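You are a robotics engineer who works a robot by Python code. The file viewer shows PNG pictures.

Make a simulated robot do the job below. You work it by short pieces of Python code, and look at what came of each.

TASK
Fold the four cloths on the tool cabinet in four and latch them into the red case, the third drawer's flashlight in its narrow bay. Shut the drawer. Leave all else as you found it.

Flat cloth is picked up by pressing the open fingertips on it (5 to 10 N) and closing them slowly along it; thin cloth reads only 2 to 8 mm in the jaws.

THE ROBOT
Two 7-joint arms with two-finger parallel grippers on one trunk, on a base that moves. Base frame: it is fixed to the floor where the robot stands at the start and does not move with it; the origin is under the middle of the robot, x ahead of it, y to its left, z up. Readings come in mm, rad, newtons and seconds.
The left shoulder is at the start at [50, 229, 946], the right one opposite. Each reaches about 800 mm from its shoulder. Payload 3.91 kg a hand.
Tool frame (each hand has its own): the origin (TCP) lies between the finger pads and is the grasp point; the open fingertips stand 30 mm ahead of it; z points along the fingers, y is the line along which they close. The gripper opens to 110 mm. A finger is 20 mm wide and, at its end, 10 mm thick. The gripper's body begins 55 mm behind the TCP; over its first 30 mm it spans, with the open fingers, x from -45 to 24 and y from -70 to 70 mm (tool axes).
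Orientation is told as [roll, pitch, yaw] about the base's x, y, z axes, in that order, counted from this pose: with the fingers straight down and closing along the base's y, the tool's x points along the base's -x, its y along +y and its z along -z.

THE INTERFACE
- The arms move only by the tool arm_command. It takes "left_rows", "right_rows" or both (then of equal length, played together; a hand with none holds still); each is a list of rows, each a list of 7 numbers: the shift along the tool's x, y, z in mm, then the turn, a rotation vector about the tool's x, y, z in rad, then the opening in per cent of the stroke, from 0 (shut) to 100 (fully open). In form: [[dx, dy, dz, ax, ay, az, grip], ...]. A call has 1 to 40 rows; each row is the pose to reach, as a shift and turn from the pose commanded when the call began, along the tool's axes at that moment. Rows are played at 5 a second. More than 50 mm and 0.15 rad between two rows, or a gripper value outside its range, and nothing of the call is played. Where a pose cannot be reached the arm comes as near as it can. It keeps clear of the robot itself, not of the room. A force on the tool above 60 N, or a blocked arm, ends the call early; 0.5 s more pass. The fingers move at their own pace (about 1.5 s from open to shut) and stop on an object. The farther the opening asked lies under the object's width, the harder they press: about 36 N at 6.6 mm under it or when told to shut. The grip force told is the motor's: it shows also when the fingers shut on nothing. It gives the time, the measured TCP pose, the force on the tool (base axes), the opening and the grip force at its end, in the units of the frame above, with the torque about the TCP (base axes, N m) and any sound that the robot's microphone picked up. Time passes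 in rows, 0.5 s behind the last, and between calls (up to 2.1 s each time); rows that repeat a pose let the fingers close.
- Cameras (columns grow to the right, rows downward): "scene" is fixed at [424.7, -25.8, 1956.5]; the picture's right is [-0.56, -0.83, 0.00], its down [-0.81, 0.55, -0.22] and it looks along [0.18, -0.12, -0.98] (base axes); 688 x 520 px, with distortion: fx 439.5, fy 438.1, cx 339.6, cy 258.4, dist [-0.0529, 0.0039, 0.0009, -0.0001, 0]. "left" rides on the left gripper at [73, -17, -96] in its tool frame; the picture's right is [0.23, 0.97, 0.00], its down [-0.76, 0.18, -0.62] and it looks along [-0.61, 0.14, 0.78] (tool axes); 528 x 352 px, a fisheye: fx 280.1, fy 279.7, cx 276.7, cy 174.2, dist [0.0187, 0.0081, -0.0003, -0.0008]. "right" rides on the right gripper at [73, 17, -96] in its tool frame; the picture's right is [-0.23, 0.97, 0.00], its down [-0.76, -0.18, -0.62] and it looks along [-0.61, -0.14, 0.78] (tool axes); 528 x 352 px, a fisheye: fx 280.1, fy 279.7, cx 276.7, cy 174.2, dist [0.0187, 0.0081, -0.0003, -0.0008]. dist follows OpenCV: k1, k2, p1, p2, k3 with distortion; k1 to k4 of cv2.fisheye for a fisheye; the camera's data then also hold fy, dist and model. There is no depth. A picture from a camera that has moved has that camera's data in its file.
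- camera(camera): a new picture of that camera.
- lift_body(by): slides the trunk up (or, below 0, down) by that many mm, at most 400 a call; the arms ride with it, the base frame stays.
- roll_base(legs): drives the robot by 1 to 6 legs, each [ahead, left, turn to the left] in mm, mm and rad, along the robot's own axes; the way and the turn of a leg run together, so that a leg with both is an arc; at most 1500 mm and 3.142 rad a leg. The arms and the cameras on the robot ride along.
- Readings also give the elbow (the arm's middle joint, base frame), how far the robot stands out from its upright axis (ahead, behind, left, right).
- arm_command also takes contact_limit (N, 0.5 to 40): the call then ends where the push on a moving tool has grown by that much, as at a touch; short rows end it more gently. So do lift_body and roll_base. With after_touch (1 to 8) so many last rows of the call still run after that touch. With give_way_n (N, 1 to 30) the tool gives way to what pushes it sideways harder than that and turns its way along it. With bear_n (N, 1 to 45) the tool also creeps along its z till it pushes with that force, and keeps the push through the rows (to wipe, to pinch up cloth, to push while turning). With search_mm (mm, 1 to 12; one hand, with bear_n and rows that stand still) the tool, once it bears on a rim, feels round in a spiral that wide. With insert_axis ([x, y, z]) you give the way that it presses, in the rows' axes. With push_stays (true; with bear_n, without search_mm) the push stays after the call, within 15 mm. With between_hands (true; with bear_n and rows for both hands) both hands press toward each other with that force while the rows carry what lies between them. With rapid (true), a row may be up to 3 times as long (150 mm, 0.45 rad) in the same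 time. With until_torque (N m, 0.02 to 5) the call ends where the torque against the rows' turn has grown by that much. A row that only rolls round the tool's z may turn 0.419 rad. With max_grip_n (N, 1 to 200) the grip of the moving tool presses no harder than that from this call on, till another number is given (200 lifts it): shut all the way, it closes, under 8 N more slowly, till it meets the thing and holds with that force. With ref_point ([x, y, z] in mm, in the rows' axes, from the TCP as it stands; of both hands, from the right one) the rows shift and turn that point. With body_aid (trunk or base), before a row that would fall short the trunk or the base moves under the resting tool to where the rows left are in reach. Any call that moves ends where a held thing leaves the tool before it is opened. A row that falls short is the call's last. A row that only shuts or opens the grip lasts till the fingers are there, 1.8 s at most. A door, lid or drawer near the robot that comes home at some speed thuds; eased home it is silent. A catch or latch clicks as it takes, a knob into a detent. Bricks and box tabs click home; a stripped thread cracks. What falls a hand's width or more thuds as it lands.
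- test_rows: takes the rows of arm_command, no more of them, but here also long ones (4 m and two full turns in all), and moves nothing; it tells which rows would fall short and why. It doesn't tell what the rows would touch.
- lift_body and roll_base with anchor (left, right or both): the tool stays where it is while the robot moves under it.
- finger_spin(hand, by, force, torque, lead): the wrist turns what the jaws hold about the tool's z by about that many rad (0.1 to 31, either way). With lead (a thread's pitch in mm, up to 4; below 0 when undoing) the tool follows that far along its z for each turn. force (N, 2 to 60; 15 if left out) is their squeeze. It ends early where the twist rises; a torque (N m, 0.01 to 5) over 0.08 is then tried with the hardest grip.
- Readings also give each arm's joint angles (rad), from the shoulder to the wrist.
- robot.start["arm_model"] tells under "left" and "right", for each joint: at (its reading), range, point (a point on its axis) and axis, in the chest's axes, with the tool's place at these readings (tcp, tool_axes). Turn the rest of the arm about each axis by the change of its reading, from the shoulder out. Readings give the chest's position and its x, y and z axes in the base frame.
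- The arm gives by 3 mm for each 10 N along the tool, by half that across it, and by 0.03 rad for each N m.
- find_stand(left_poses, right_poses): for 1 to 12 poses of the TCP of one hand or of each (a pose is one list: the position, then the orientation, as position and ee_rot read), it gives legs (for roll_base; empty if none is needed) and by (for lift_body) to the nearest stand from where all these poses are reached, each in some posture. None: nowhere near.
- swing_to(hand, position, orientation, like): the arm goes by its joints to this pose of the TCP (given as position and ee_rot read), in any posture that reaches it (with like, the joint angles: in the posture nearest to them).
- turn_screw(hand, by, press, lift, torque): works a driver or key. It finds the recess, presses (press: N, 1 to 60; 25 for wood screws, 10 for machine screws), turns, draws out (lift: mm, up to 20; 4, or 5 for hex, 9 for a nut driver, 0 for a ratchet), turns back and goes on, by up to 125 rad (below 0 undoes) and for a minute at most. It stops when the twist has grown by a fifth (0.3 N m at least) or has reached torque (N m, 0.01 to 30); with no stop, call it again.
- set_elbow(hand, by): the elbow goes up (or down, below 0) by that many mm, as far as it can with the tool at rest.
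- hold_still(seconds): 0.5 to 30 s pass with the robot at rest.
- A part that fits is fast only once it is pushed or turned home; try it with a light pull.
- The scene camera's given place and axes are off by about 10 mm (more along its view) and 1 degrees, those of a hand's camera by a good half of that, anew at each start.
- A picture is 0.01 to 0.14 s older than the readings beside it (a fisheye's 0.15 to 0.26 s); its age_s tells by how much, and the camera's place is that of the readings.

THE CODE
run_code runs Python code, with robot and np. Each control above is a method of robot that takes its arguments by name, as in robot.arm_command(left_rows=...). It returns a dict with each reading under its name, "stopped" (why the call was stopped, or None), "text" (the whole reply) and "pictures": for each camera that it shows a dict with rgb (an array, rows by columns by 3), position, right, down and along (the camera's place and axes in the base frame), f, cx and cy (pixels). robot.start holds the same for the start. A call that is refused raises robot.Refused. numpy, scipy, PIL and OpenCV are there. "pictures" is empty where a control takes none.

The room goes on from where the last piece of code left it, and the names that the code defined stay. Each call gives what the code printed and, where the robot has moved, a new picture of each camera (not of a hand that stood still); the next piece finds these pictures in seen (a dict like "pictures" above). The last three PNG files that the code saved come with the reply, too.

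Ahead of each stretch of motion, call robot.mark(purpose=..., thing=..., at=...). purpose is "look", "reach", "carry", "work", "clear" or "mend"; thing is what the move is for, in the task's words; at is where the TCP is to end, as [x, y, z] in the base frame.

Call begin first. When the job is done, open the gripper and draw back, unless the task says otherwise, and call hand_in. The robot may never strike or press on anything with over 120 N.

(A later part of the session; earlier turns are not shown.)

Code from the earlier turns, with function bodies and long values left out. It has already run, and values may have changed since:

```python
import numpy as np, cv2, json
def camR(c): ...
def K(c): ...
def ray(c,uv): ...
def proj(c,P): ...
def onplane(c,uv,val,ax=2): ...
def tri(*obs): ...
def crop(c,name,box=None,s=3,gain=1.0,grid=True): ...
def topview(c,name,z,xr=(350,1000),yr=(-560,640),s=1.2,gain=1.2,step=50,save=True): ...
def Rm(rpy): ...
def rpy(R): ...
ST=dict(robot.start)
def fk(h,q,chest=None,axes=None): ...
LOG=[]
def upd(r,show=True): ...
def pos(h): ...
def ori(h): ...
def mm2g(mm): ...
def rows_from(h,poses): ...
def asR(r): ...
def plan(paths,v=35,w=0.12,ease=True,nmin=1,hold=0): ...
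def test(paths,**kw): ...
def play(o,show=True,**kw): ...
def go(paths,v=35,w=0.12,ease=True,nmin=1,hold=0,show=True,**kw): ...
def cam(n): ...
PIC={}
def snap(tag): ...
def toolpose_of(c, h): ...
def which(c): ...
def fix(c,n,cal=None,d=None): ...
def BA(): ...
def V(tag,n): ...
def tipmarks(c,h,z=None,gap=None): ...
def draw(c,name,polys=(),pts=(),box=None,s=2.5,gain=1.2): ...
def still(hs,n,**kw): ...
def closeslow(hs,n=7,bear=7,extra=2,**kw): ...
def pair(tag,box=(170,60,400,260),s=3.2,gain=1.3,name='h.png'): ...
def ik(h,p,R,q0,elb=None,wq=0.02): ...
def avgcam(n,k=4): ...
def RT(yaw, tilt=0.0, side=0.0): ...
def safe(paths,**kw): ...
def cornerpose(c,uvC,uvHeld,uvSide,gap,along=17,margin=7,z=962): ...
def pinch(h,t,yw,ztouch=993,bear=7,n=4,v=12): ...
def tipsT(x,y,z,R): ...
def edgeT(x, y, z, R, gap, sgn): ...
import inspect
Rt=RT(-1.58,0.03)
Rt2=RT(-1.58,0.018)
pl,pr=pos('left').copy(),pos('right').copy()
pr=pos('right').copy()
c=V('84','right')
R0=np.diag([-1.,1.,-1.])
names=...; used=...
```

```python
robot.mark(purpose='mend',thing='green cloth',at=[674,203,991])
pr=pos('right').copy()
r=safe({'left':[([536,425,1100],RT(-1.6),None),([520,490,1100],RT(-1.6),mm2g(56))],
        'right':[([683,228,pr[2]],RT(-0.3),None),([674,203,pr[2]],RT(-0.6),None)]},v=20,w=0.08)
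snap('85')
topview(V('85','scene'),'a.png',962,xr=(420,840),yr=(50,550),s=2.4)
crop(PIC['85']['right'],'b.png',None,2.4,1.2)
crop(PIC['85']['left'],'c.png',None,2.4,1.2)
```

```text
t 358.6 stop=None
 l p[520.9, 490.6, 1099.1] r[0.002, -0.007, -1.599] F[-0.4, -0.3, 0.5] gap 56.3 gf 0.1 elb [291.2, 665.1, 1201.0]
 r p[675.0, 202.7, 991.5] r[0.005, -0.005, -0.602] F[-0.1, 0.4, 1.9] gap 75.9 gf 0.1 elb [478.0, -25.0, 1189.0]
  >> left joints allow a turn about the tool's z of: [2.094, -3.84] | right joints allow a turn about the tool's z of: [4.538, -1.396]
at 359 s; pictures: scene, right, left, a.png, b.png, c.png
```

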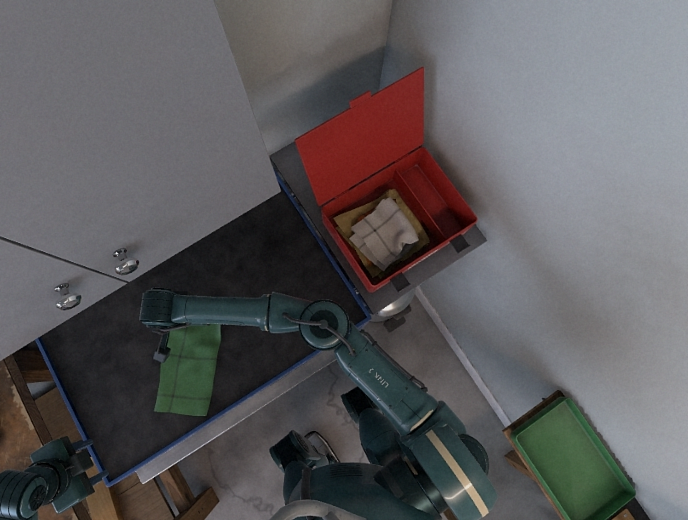

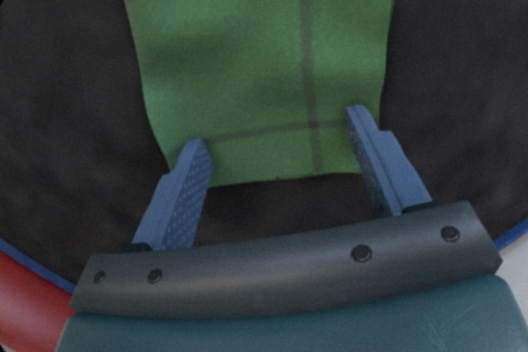

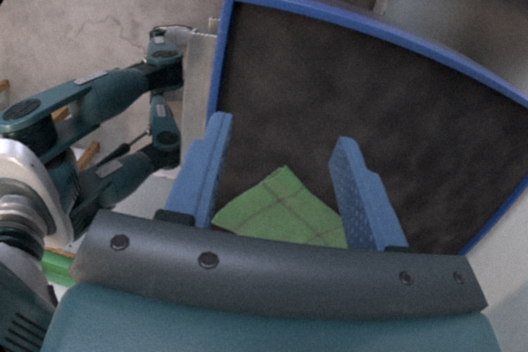

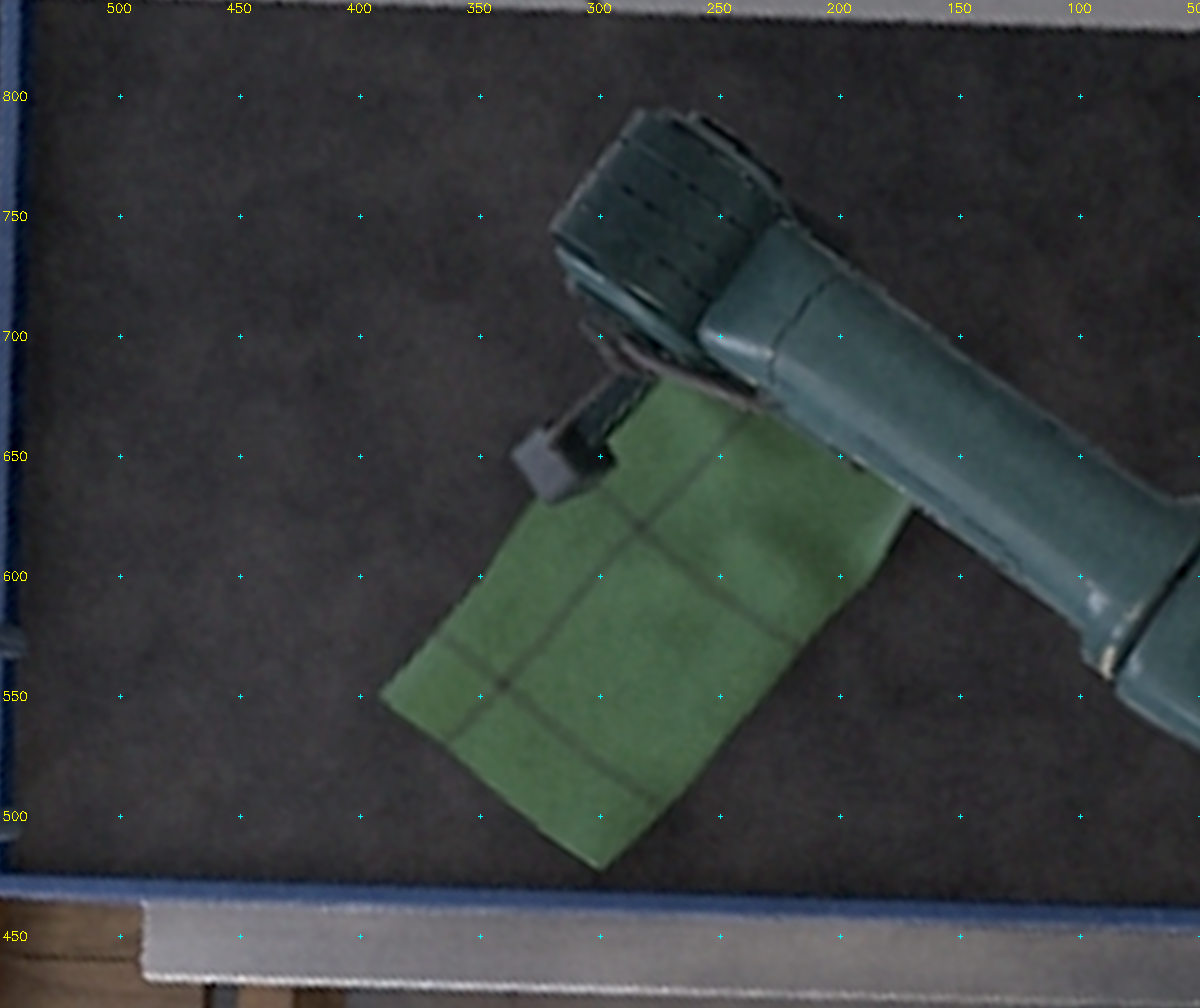

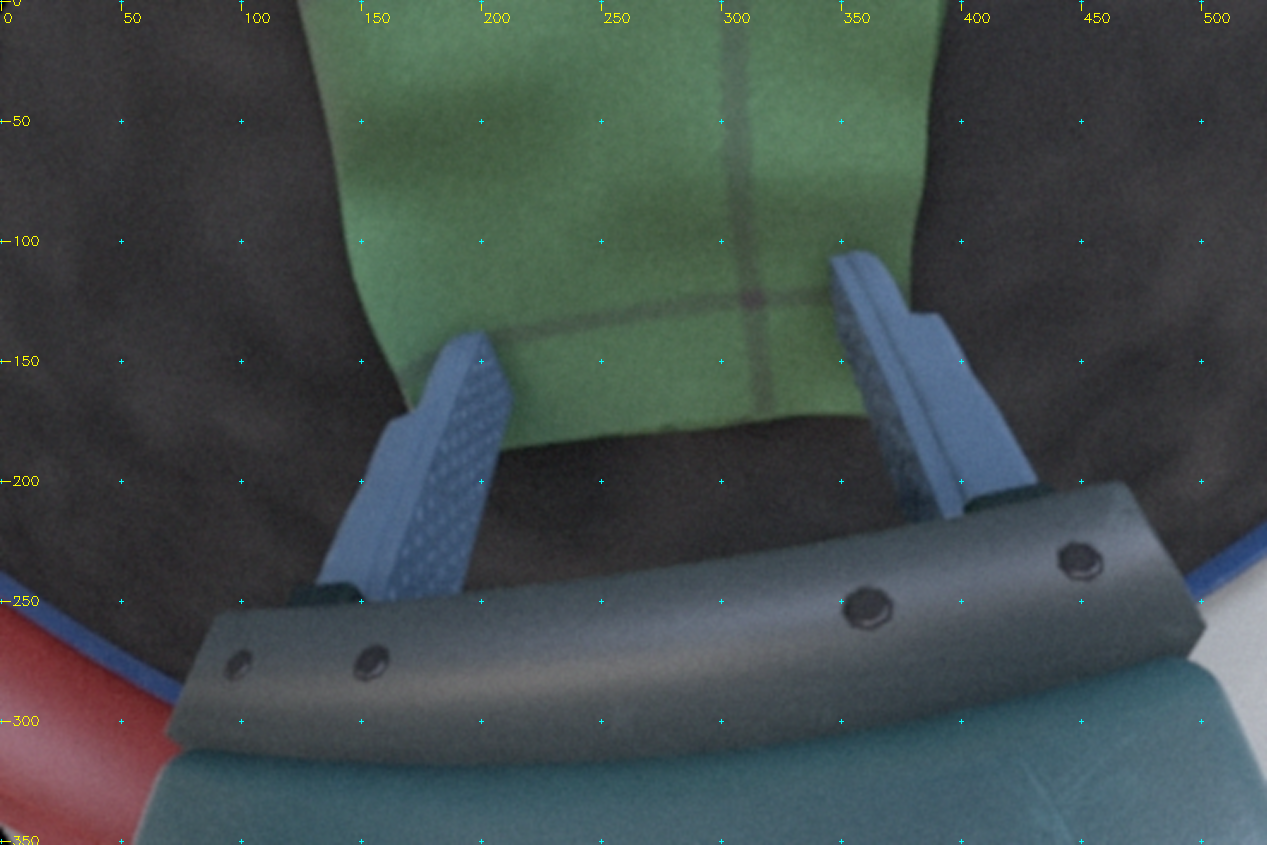

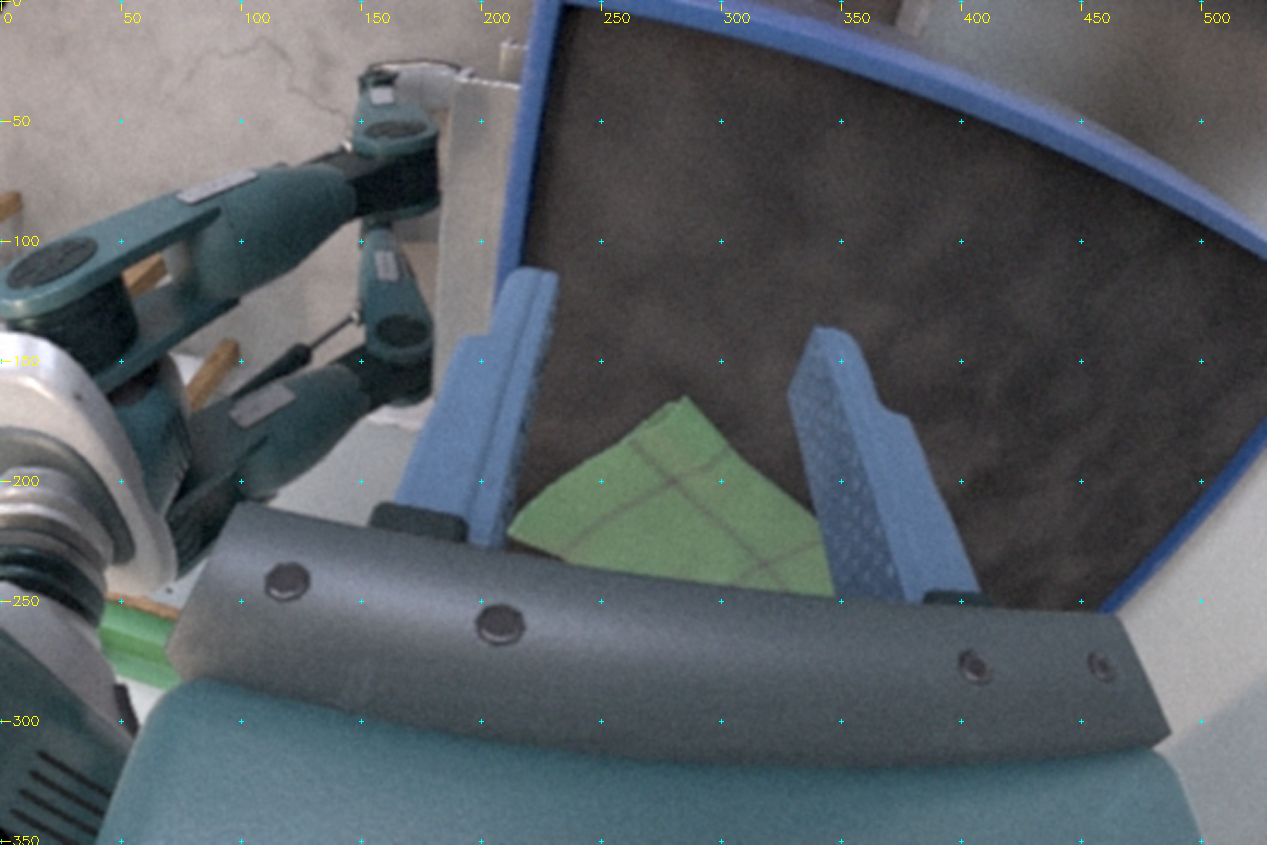

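```python
robot.mark(purpose='reach',thing='green cloth',at=[607,263,1018])
pr=pos('right').copy()
r=safe({'right':[(pr+[-4,3,24],RT(-0.5),None),([636,235,1028],RT(0.2),mm2g(70)),([607,263,1020],RT(0.88),mm2g(66))]},v=26,w=0.14)
snap('86')
c=V('86','right')
draw(c,'b.png',tipmarks(None,'right',963),[],None,2.4)
topview(c,'c.png',963,xr=(470,750),yr=(120,410),s=3.5,step=20)
```

```text
t 361.5 stop=None
 l p[520.9, 490.6, 1099.2] r[0.002, -0.007, -1.599] F[-0.4, -0.3, 0.4] gap 56.3 gf 0.0 elb [291.2, 665.1, 1201.0]
 r p[606.5, 263.2, 1019.1] r[-0.002, 0.005, 0.881] F[0.4, -0.1, 1.1] gap 66.8 gf 0.0 elb [473.0, -4.9, 1203.0]
  >> right joints allow a turn about the tool's z of: [5.76, 0.0]
at 362 s; pictures: scene, right, b.png, c.png
```

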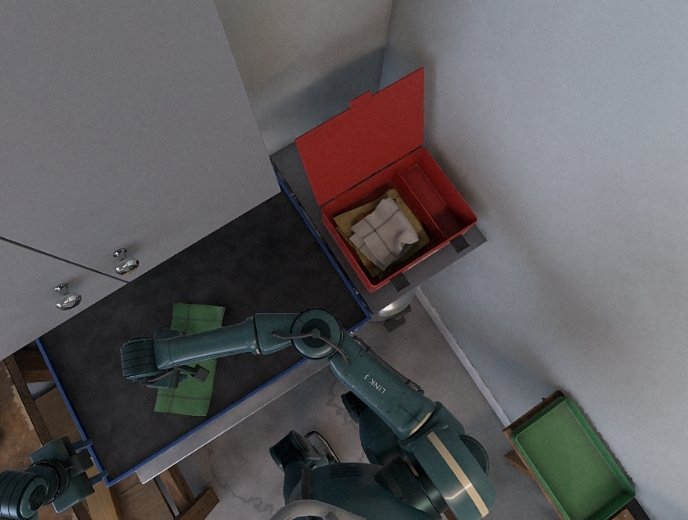

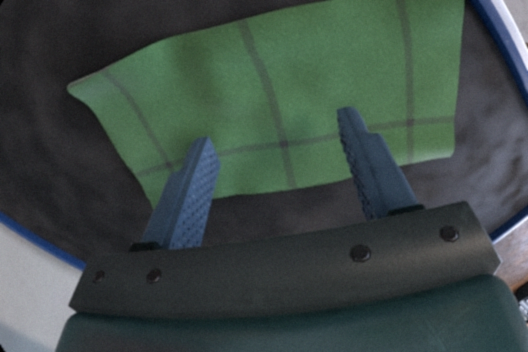

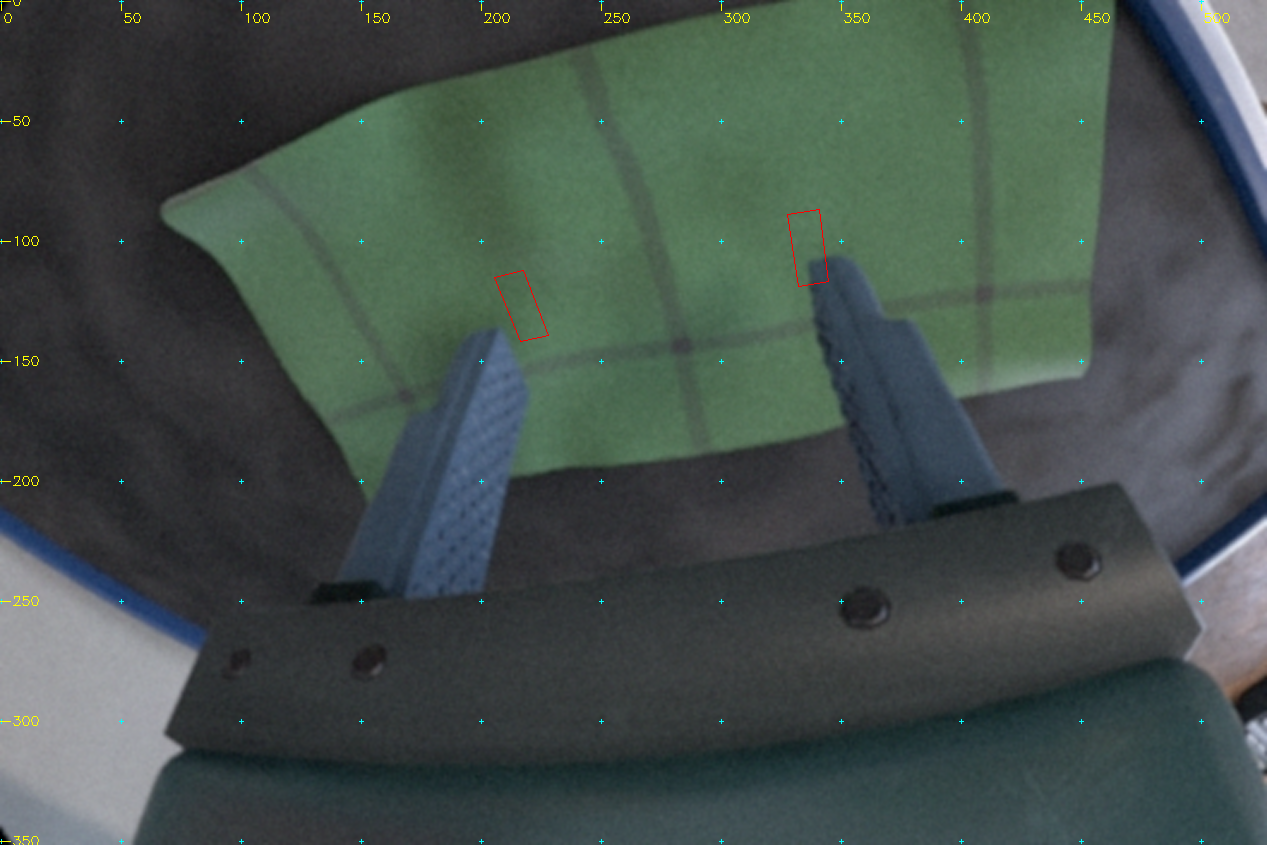

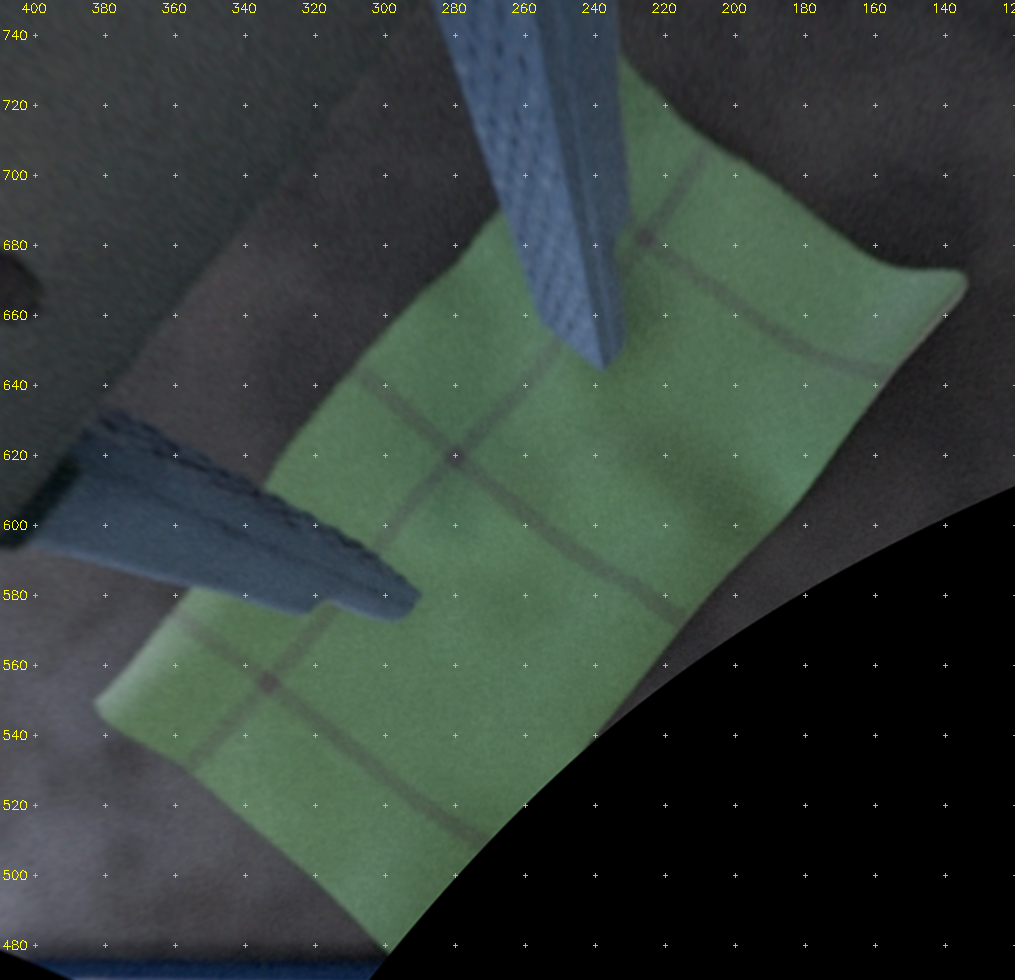

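```python
robot.mark(purpose='reach',thing='green cloth',at=[606,262,990])
go({'right':[([606,262,1000],RT(0.88),None),([606,262,988.8],None,None)]},v=14,nmin=3,show=False)
still(['right'],2,bear_n=8)
closeslow(['right'],n=7,bear=8,extra=1)
snap('87')
crop(PIC['87']['right'],'b.png',(60,0,480,260),3.0,1.2)
```

```text
t 363.6 stop=None
 l p[520.4, 490.6, 1099.7] r[0.002, -0.007, -1.599] F[-0.4, -0.3, 0.4] gap 56.3 gf 0.0 elb [291.2, 665.1, 1201.0]
 r p[606.2, 262.1, 990.1] r[0.0, -0.005, 0.882] F[-0.2, 0.2, 7.4] gap 66.1 gf 0.1 elb [474.1, -8.2, 1188.0]
  >> right joints allow a turn about the tool's z of: [5.76, 0.0]
t 366.8 stop=None
 l p[520.4, 490.6, 1099.7] r[0.002, -0.007, -1.599] F[-0.4, -0.3, 0.5] gap 56.3 gf 0.1 elb [291.2, 665.1, 1201.0]
 r p[605.9, 263.0, 990.0] r[0.003, -0.004, 0.882] F[-1.0, 0.7, 7.7] gap 3.1 gf 23.7 elb [474.1, -8.2, 1188.0]
  >> right joints allow a turn about the tool's z of: [5.76, 0.0]
at 367 s; pictures: scene, right, b.png
```

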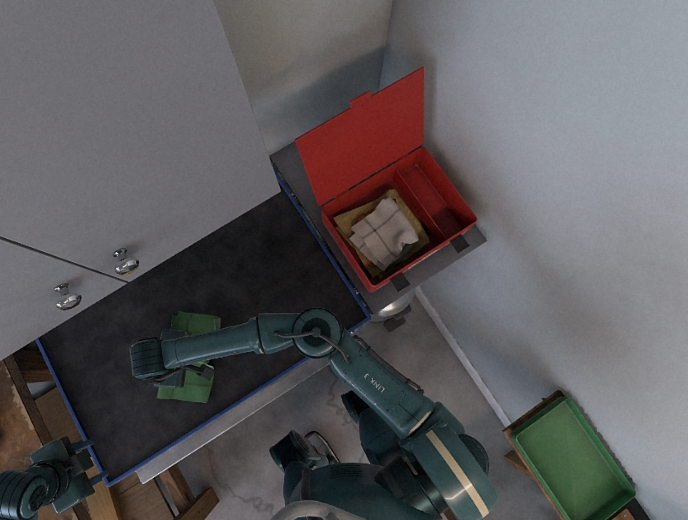

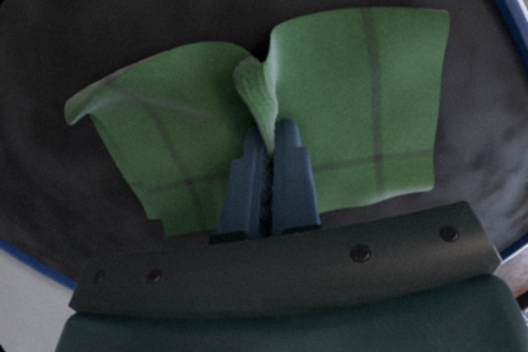

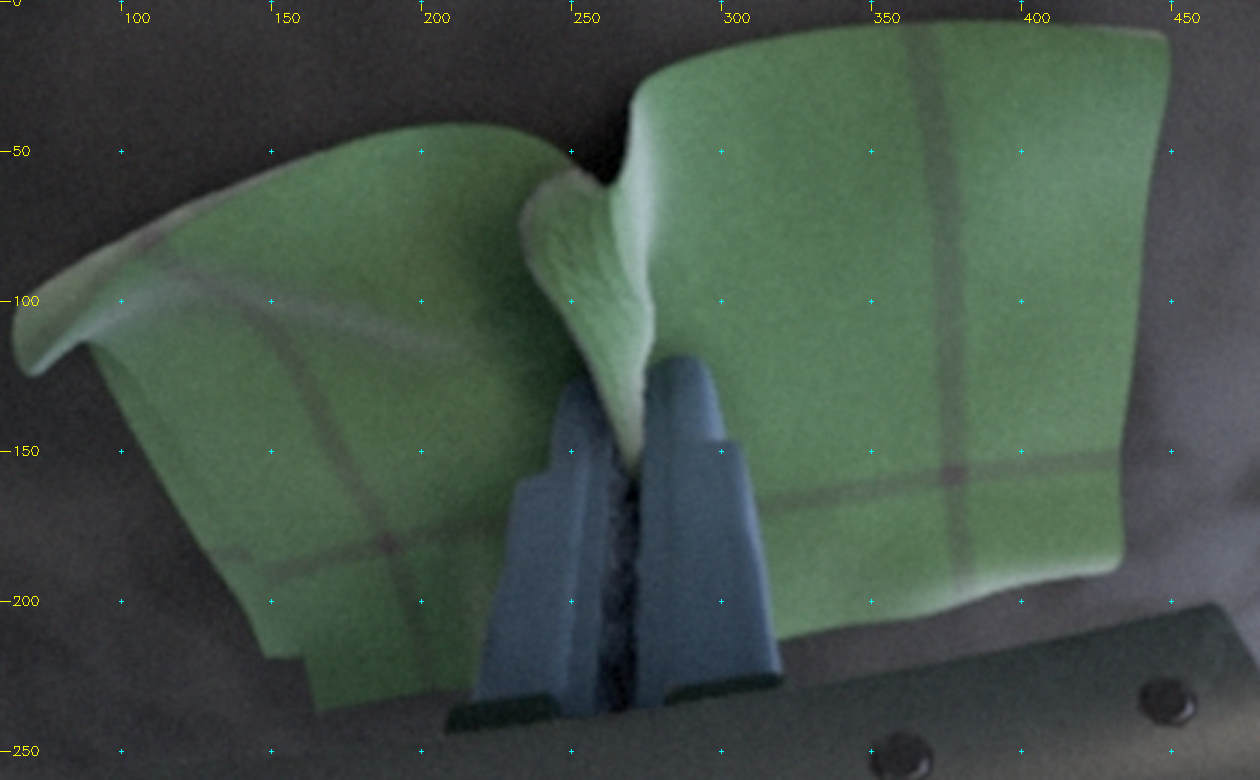

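```python
robot.mark(purpose='carry',thing='green cloth',at=[600,-80,1138])
r=safe({'right':[([605,262,1025],RT(0.88),0),([603,258,1070],RT(0.87),0),([600,235,1108],RT(0.78),0),([596,120,1130],RT(0.42),0),([598,10,1137],RT(0.12),0),([600,-80,1138],RT(-0.06,0,0.08),0)]},v=24)
snap('88')
crop(PIC['88']['right'],'b.png',(60,0,410,230),3.6,1.3)
```

```text
t 371.2 stop=None
 l p[520.8, 490.6, 1099.7] r[0.002, -0.007, -1.599] F[-0.4, -0.4, 0.5] gap 56.3 gf 0.1 elb [291.0, 664.9, 1201.9]
 r p[600.0, -80.6, 1135.7] r[0.081, 0.007, -0.063] F[0.1, 0.1, 0.9] gap 3.1 gf 22.7 elb [389.0, -294.0, 1246.1]
  >> right joints allow a turn about the tool's z of: [5.411, -0.698]
at 372 s; pictures: scene, right, b.png
```

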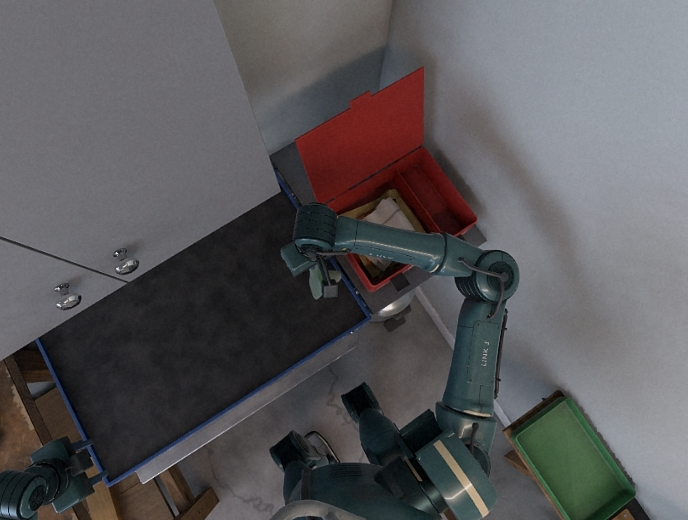

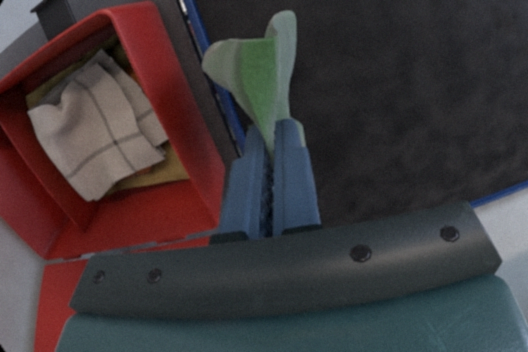

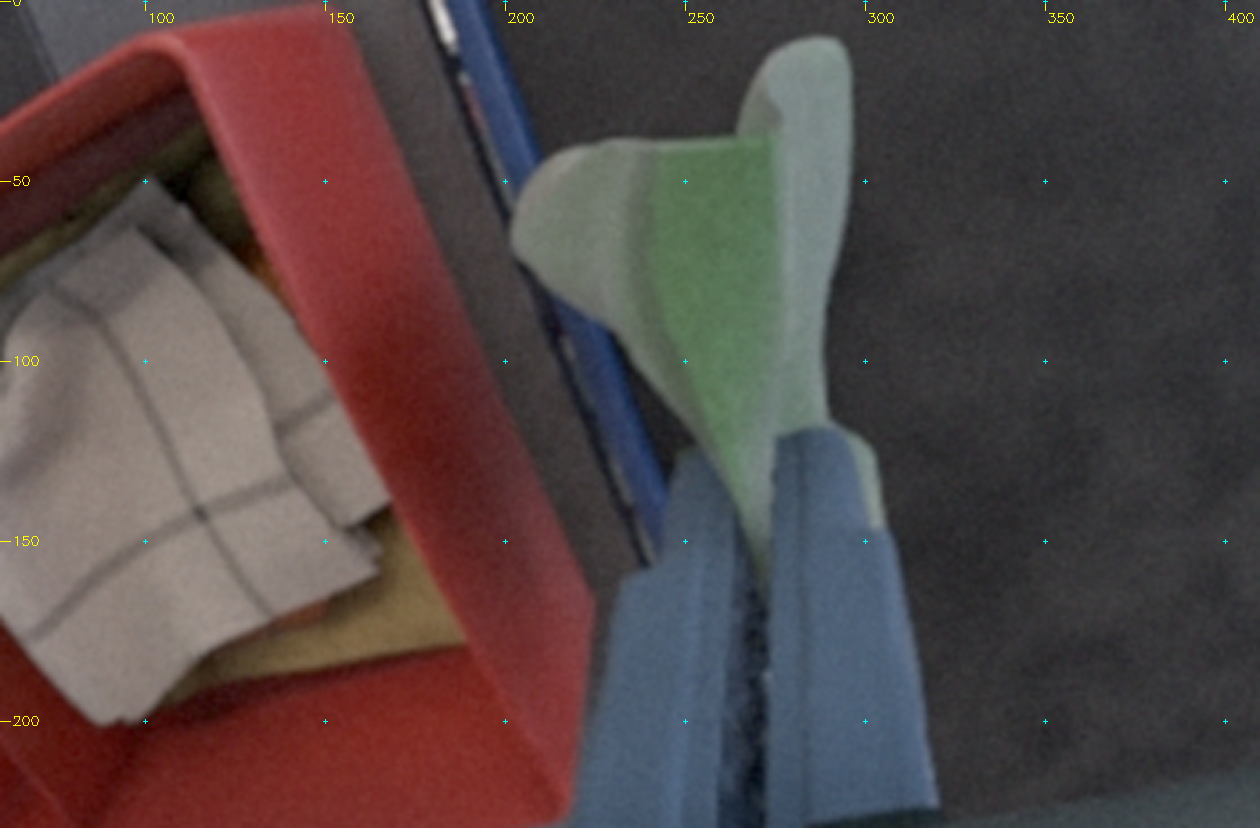

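```python
Ra=RT(-0.08,0,0.2);Rb=RT(-0.12,0,0.35)
robot.mark(purpose='carry',thing='green cloth',at=[603,-290,1047])
r=safe({'right':[(tipsT(594,-118,1088,Ra),Ra,0),(tipsT(601,-168,1068,Rb),Rb,0),(tipsT(604,-208,1054,Rb),Rb,0),(tipsT(604,-246,1036,Rb),Rb,0),(tipsT(603,-280,1019,Rb),Rb,0)]},v=13)
snap('89')
crop(PIC['89']['right'],'b.png',(110,0,460,260),3.6,1.3)
topview(V('89','scene'),'a.png',1008,xr=(450,760),yr=(-460,-100),s=3,step=20)
```

```text
t 375.9 stop=None
 l p[520.8, 490.7, 1099.7] r[0.002, -0.007, -1.599] F[-0.4, -0.4, 0.4] gap 56.3 gf 0.0 elb [292.1, 665.0, 1201.2]
 r p[603.7, -290.2, 1047.6] r[0.34, 0.04, -0.11] F[0.0, 0.4, 1.4] gap 3.1 gf 23.2 elb [305.0, -358.9, 1195.1]
  >> right joints allow a turn about the tool's z of: [5.934, 0.0]
at 376 s; pictures: scene, right, b.png, a.png
```

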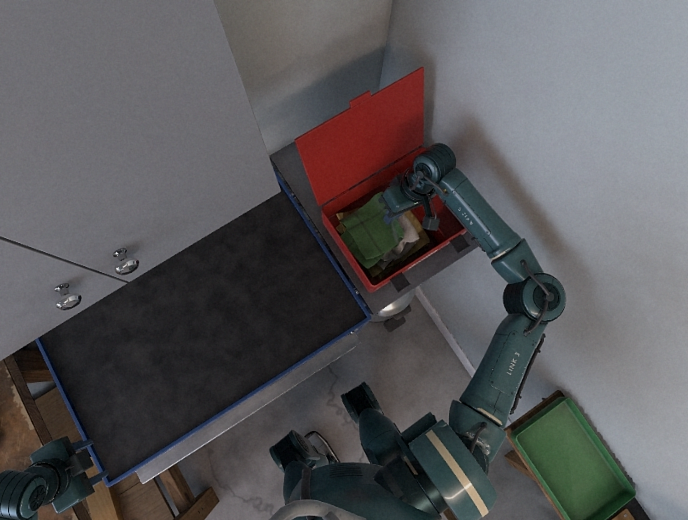

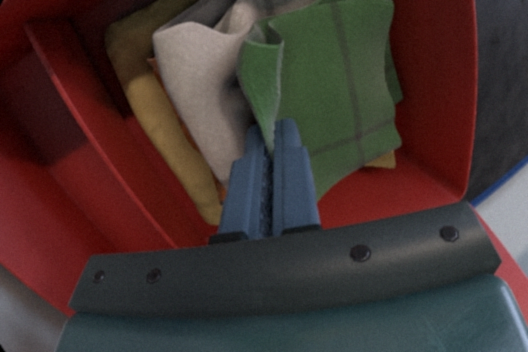

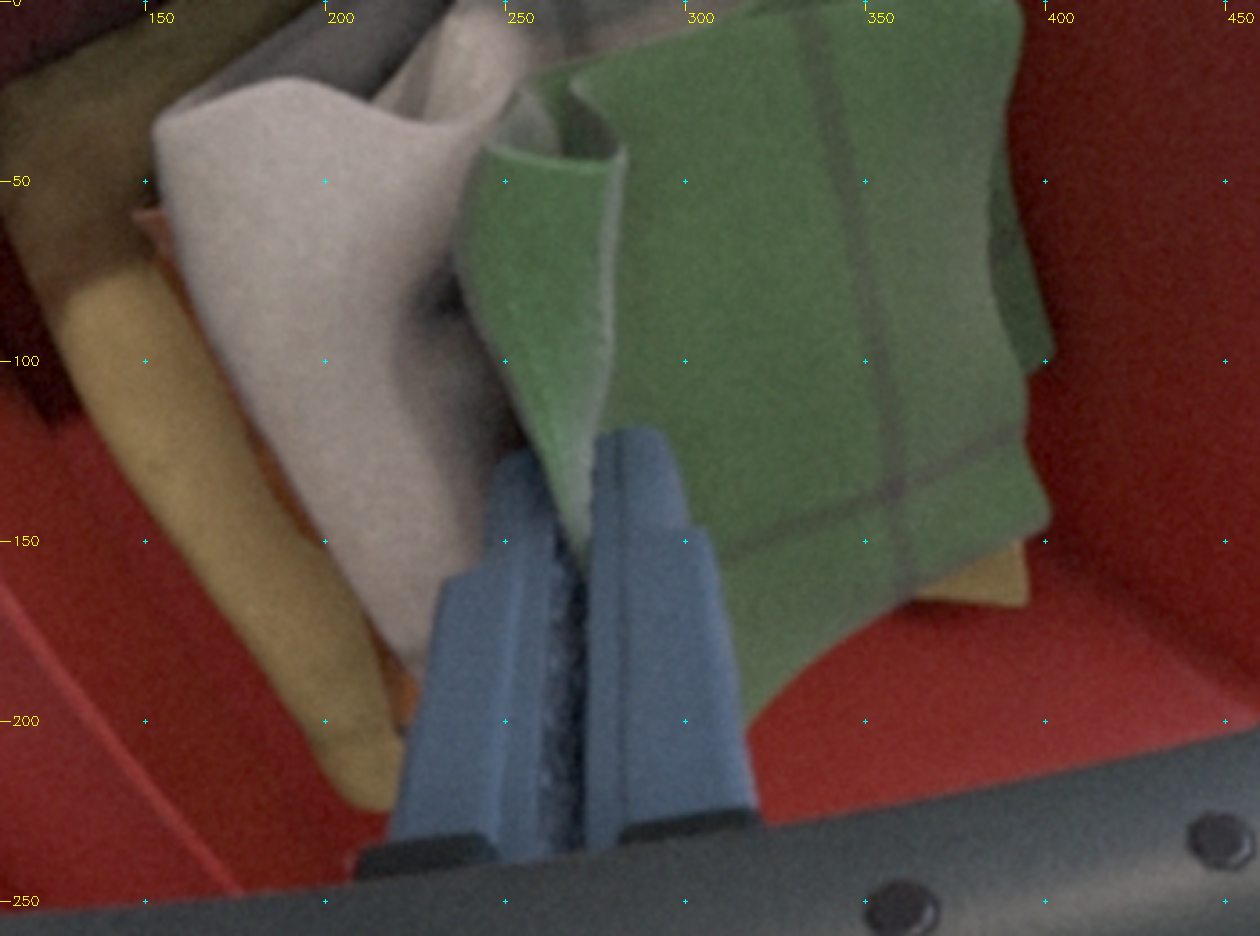

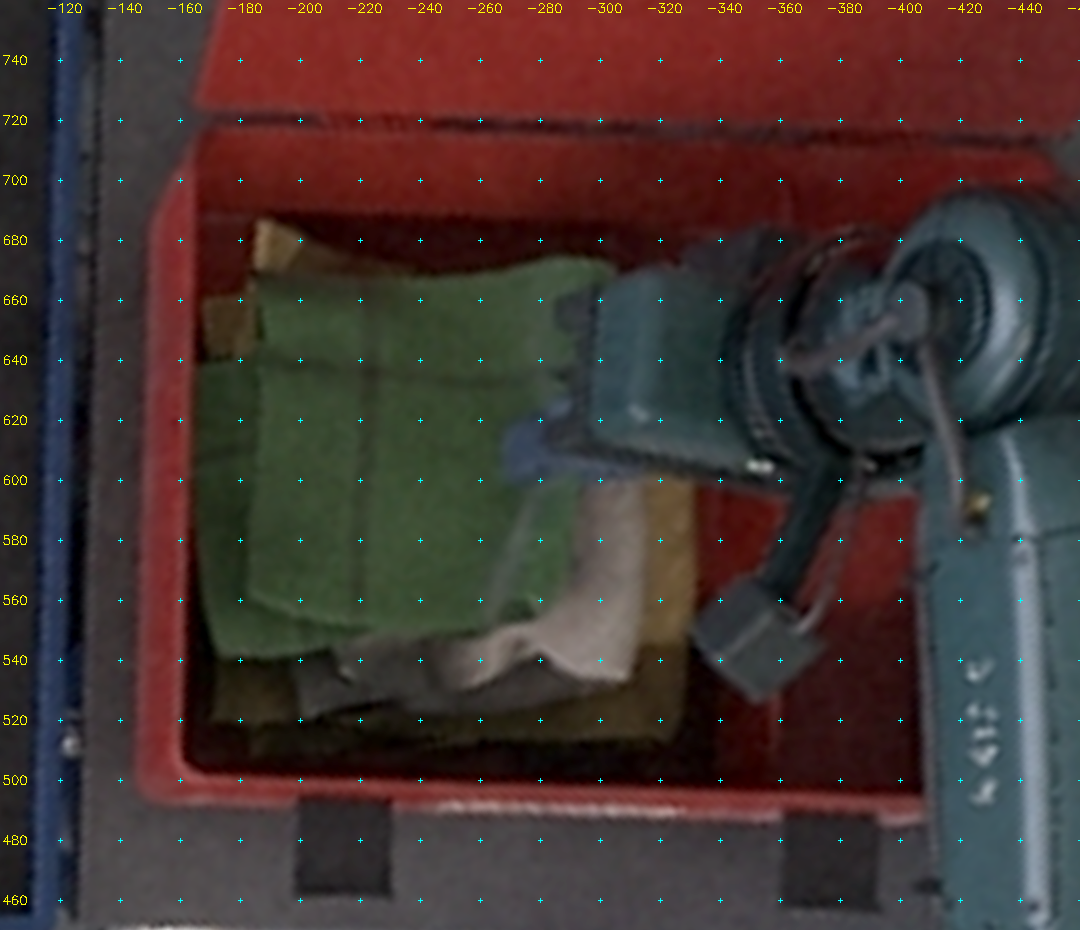

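```python
Rb=RT(-0.12,0,0.35);Rc=RT(-0.12,0,0.15);Rd=RT(-0.12,0,0.0)
robot.mark(purpose='clear',thing='green cloth',at=[605,-225,1118])
r=safe({'right':[(tipsT(602,-290,1016,Rb),Rb,mm2g(14)),(tipsT(602,-306,1016,Rc),Rc,mm2g(16)),(tipsT(602,-319,1021,Rd),Rd,mm2g(16)),(tipsT(602,-317,1055,Rd),Rd,mm2g(20)),([605,-225,1118],RT(-0.35),mm2g(30))]},v=13)
snap('90')
crop(PIC['90']['right'],'b.png',(60,0,460,260),3.2,1.4)
topview(V('90','right'),'a.png',1008,xr=(490,720),yr=(-380,-140),s=4,step=20,gain=1.4)
topview(V('90','scene'),'c.png',1008,xr=(450,760),yr=(-460,-100),s=3,step=20)
```

```text
t 379.7 stop=None
 l p[520.8, 490.6, 1099.7] r[0.002, -0.007, -1.599] F[-0.5, -0.3, 0.4] gap 56.3 gf 0.0 elb [291.0, 665.0, 1201.1]
 r p[604.4, -225.4, 1118.3] r[0.0, -0.002, -0.354] F[0.3, 0.0, 1.0] gap 29.0 gf 0.0 elb [336.9, -338.9, 1229.9]
  >> right joints allow a turn about the tool's z of: [5.236, -0.698]
at 380 s; pictures: scene, right, b.png, a.png, c.png
```

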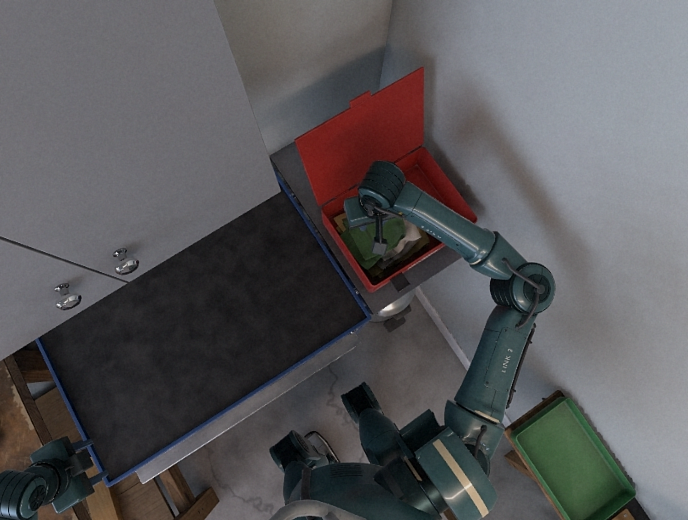

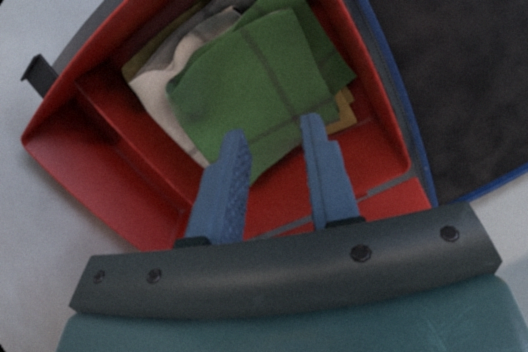

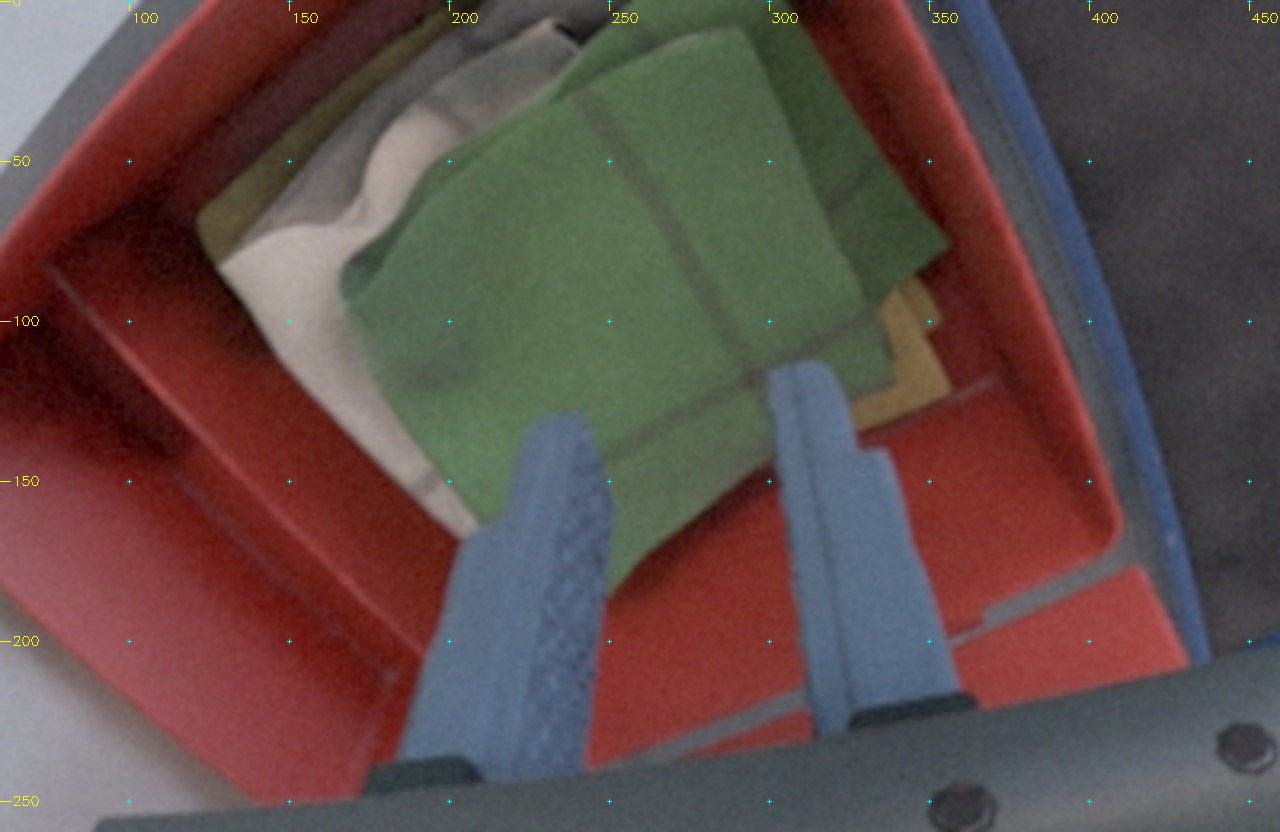

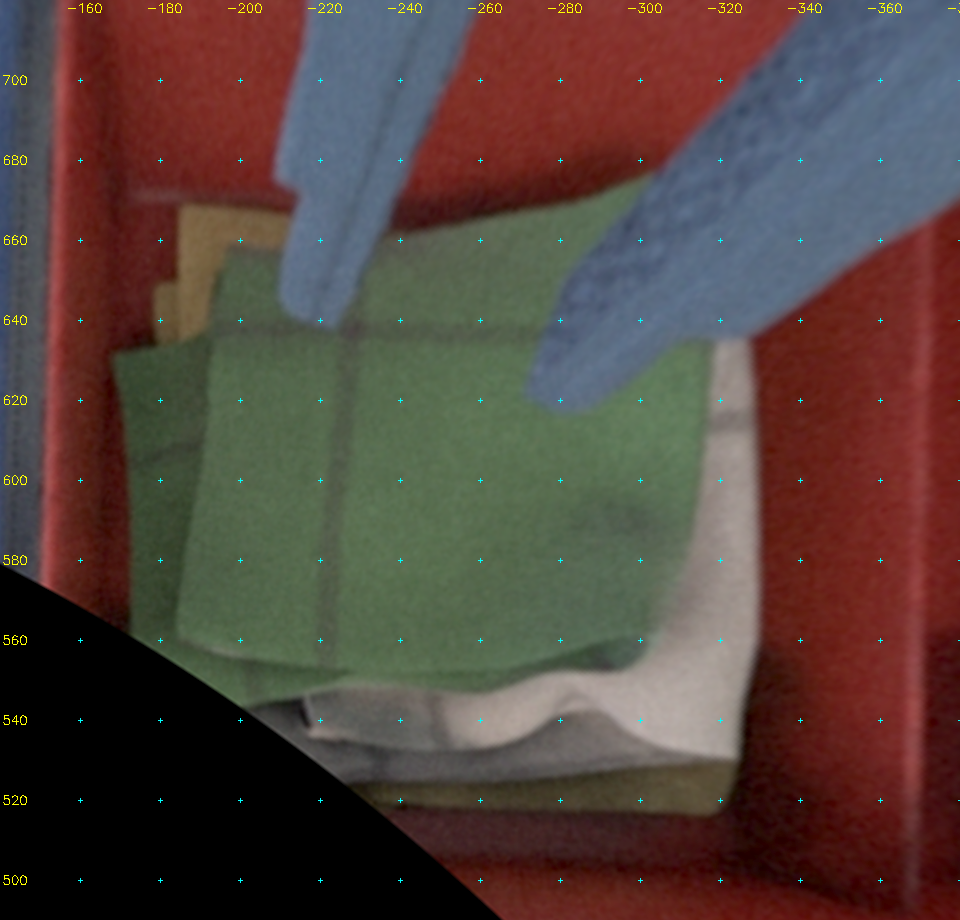

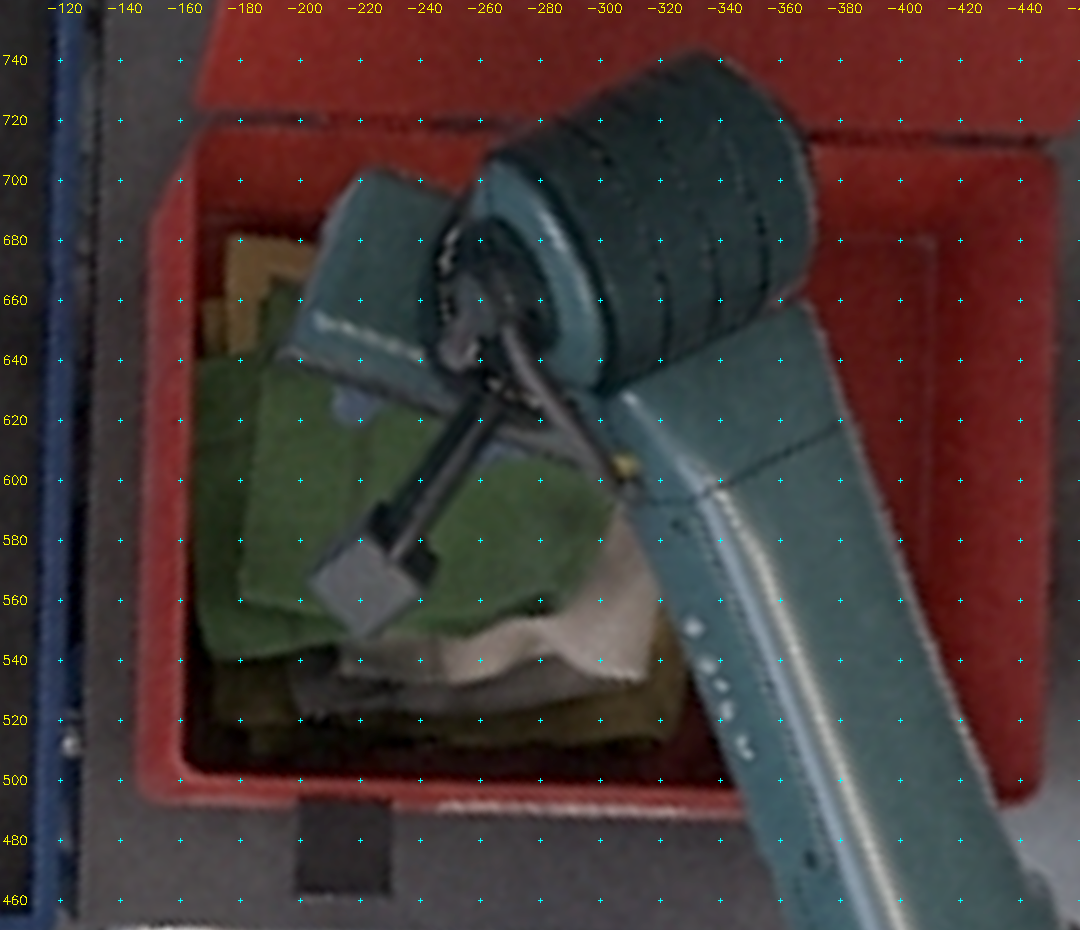

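```python
R=RT(-0.35)
robot.mark(purpose='work',thing='green cloth',at=[584,-213,1022])
r=safe({'right':[(tipsT(608,-226,1050,R),R,mm2g(12)),(tipsT(609,-226,1015,R),R,mm2g(8)),(tipsT(607,-225,992,R),R,mm2g(8))]},v=18)
snap('91a')
p=pos('right').copy()
r=safe({'right':[(p+[-23,11,0.5],None,None)]},v=7,show=True)
robot.mark(purpose='clear',thing='green cloth',at=[590,-200,1130])
p=pos('right').copy()
r=safe({'right':[(p+[0,0,38],None,None),([590,-200,1130],RT(-0.45),mm2g(30))]},v=28)
snap('91')
crop(PIC['91']['right'],'b.png',(20,0,420,260),3.2,1.4)
topview(V('91','right'),'a.png',1005,xr=(490,720),yr=(-380,-140),s=4,step=20,gain=1.4)
```

```text
t 381.6 stop=None
 l p[520.7, 490.7, 1099.6] r[0.002, -0.007, -1.599] F[-0.4, -0.3, 0.5] gap 56.3 gf 0.1 elb [291.0, 665.0, 1201.1]
 r p[607.2, -224.7, 1023.6] r[0.005, -0.004, -0.344] F[0.4, -0.6, 3.3] gap 8.4 gf 0.3 elb [331.1, -345.0, 1198.0]
  >> right joints allow a turn about the tool's z of: [5.236, -0.698]
t 383.3 stop=None
 l p[520.9, 490.7, 1099.6] r[0.002, -0.007, -1.599] F[-0.5, -0.2, 0.4] gap 56.3 gf 0.2 elb [291.0, 665.0, 1201.1]
 r p[584.0, -213.5, 1023.3] r[0.007, -0.004, -0.342] F[0.8, 0.1, 2.0] gap 8.0 gf 0.1 elb [317.1, -353.0, 1197.1]
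  >> right joints allow a turn about the tool's z of: [5.236, -0.698]
t 385.2 stop=None
 l p[520.9, 490.6, 1099.6] r[0.002, -0.007, -1.599] F[-0.4, -0.3, 0.4] gap 56.3 gf 0.0 elb [290.9, 664.9, 1202.0]
 r p[591.4, -199.6, 1129.8] r[-0.001, 0.005, -0.452] F[0.2, 0.3, 0.9] gap 30.8 gf 0.0 elb [339.9, -337.0, 1233.0]
  >> right joints allow a turn about the tool's z of: [5.061, -0.873]
at 385 s; pictures: scene, right, b.png, a.png
```

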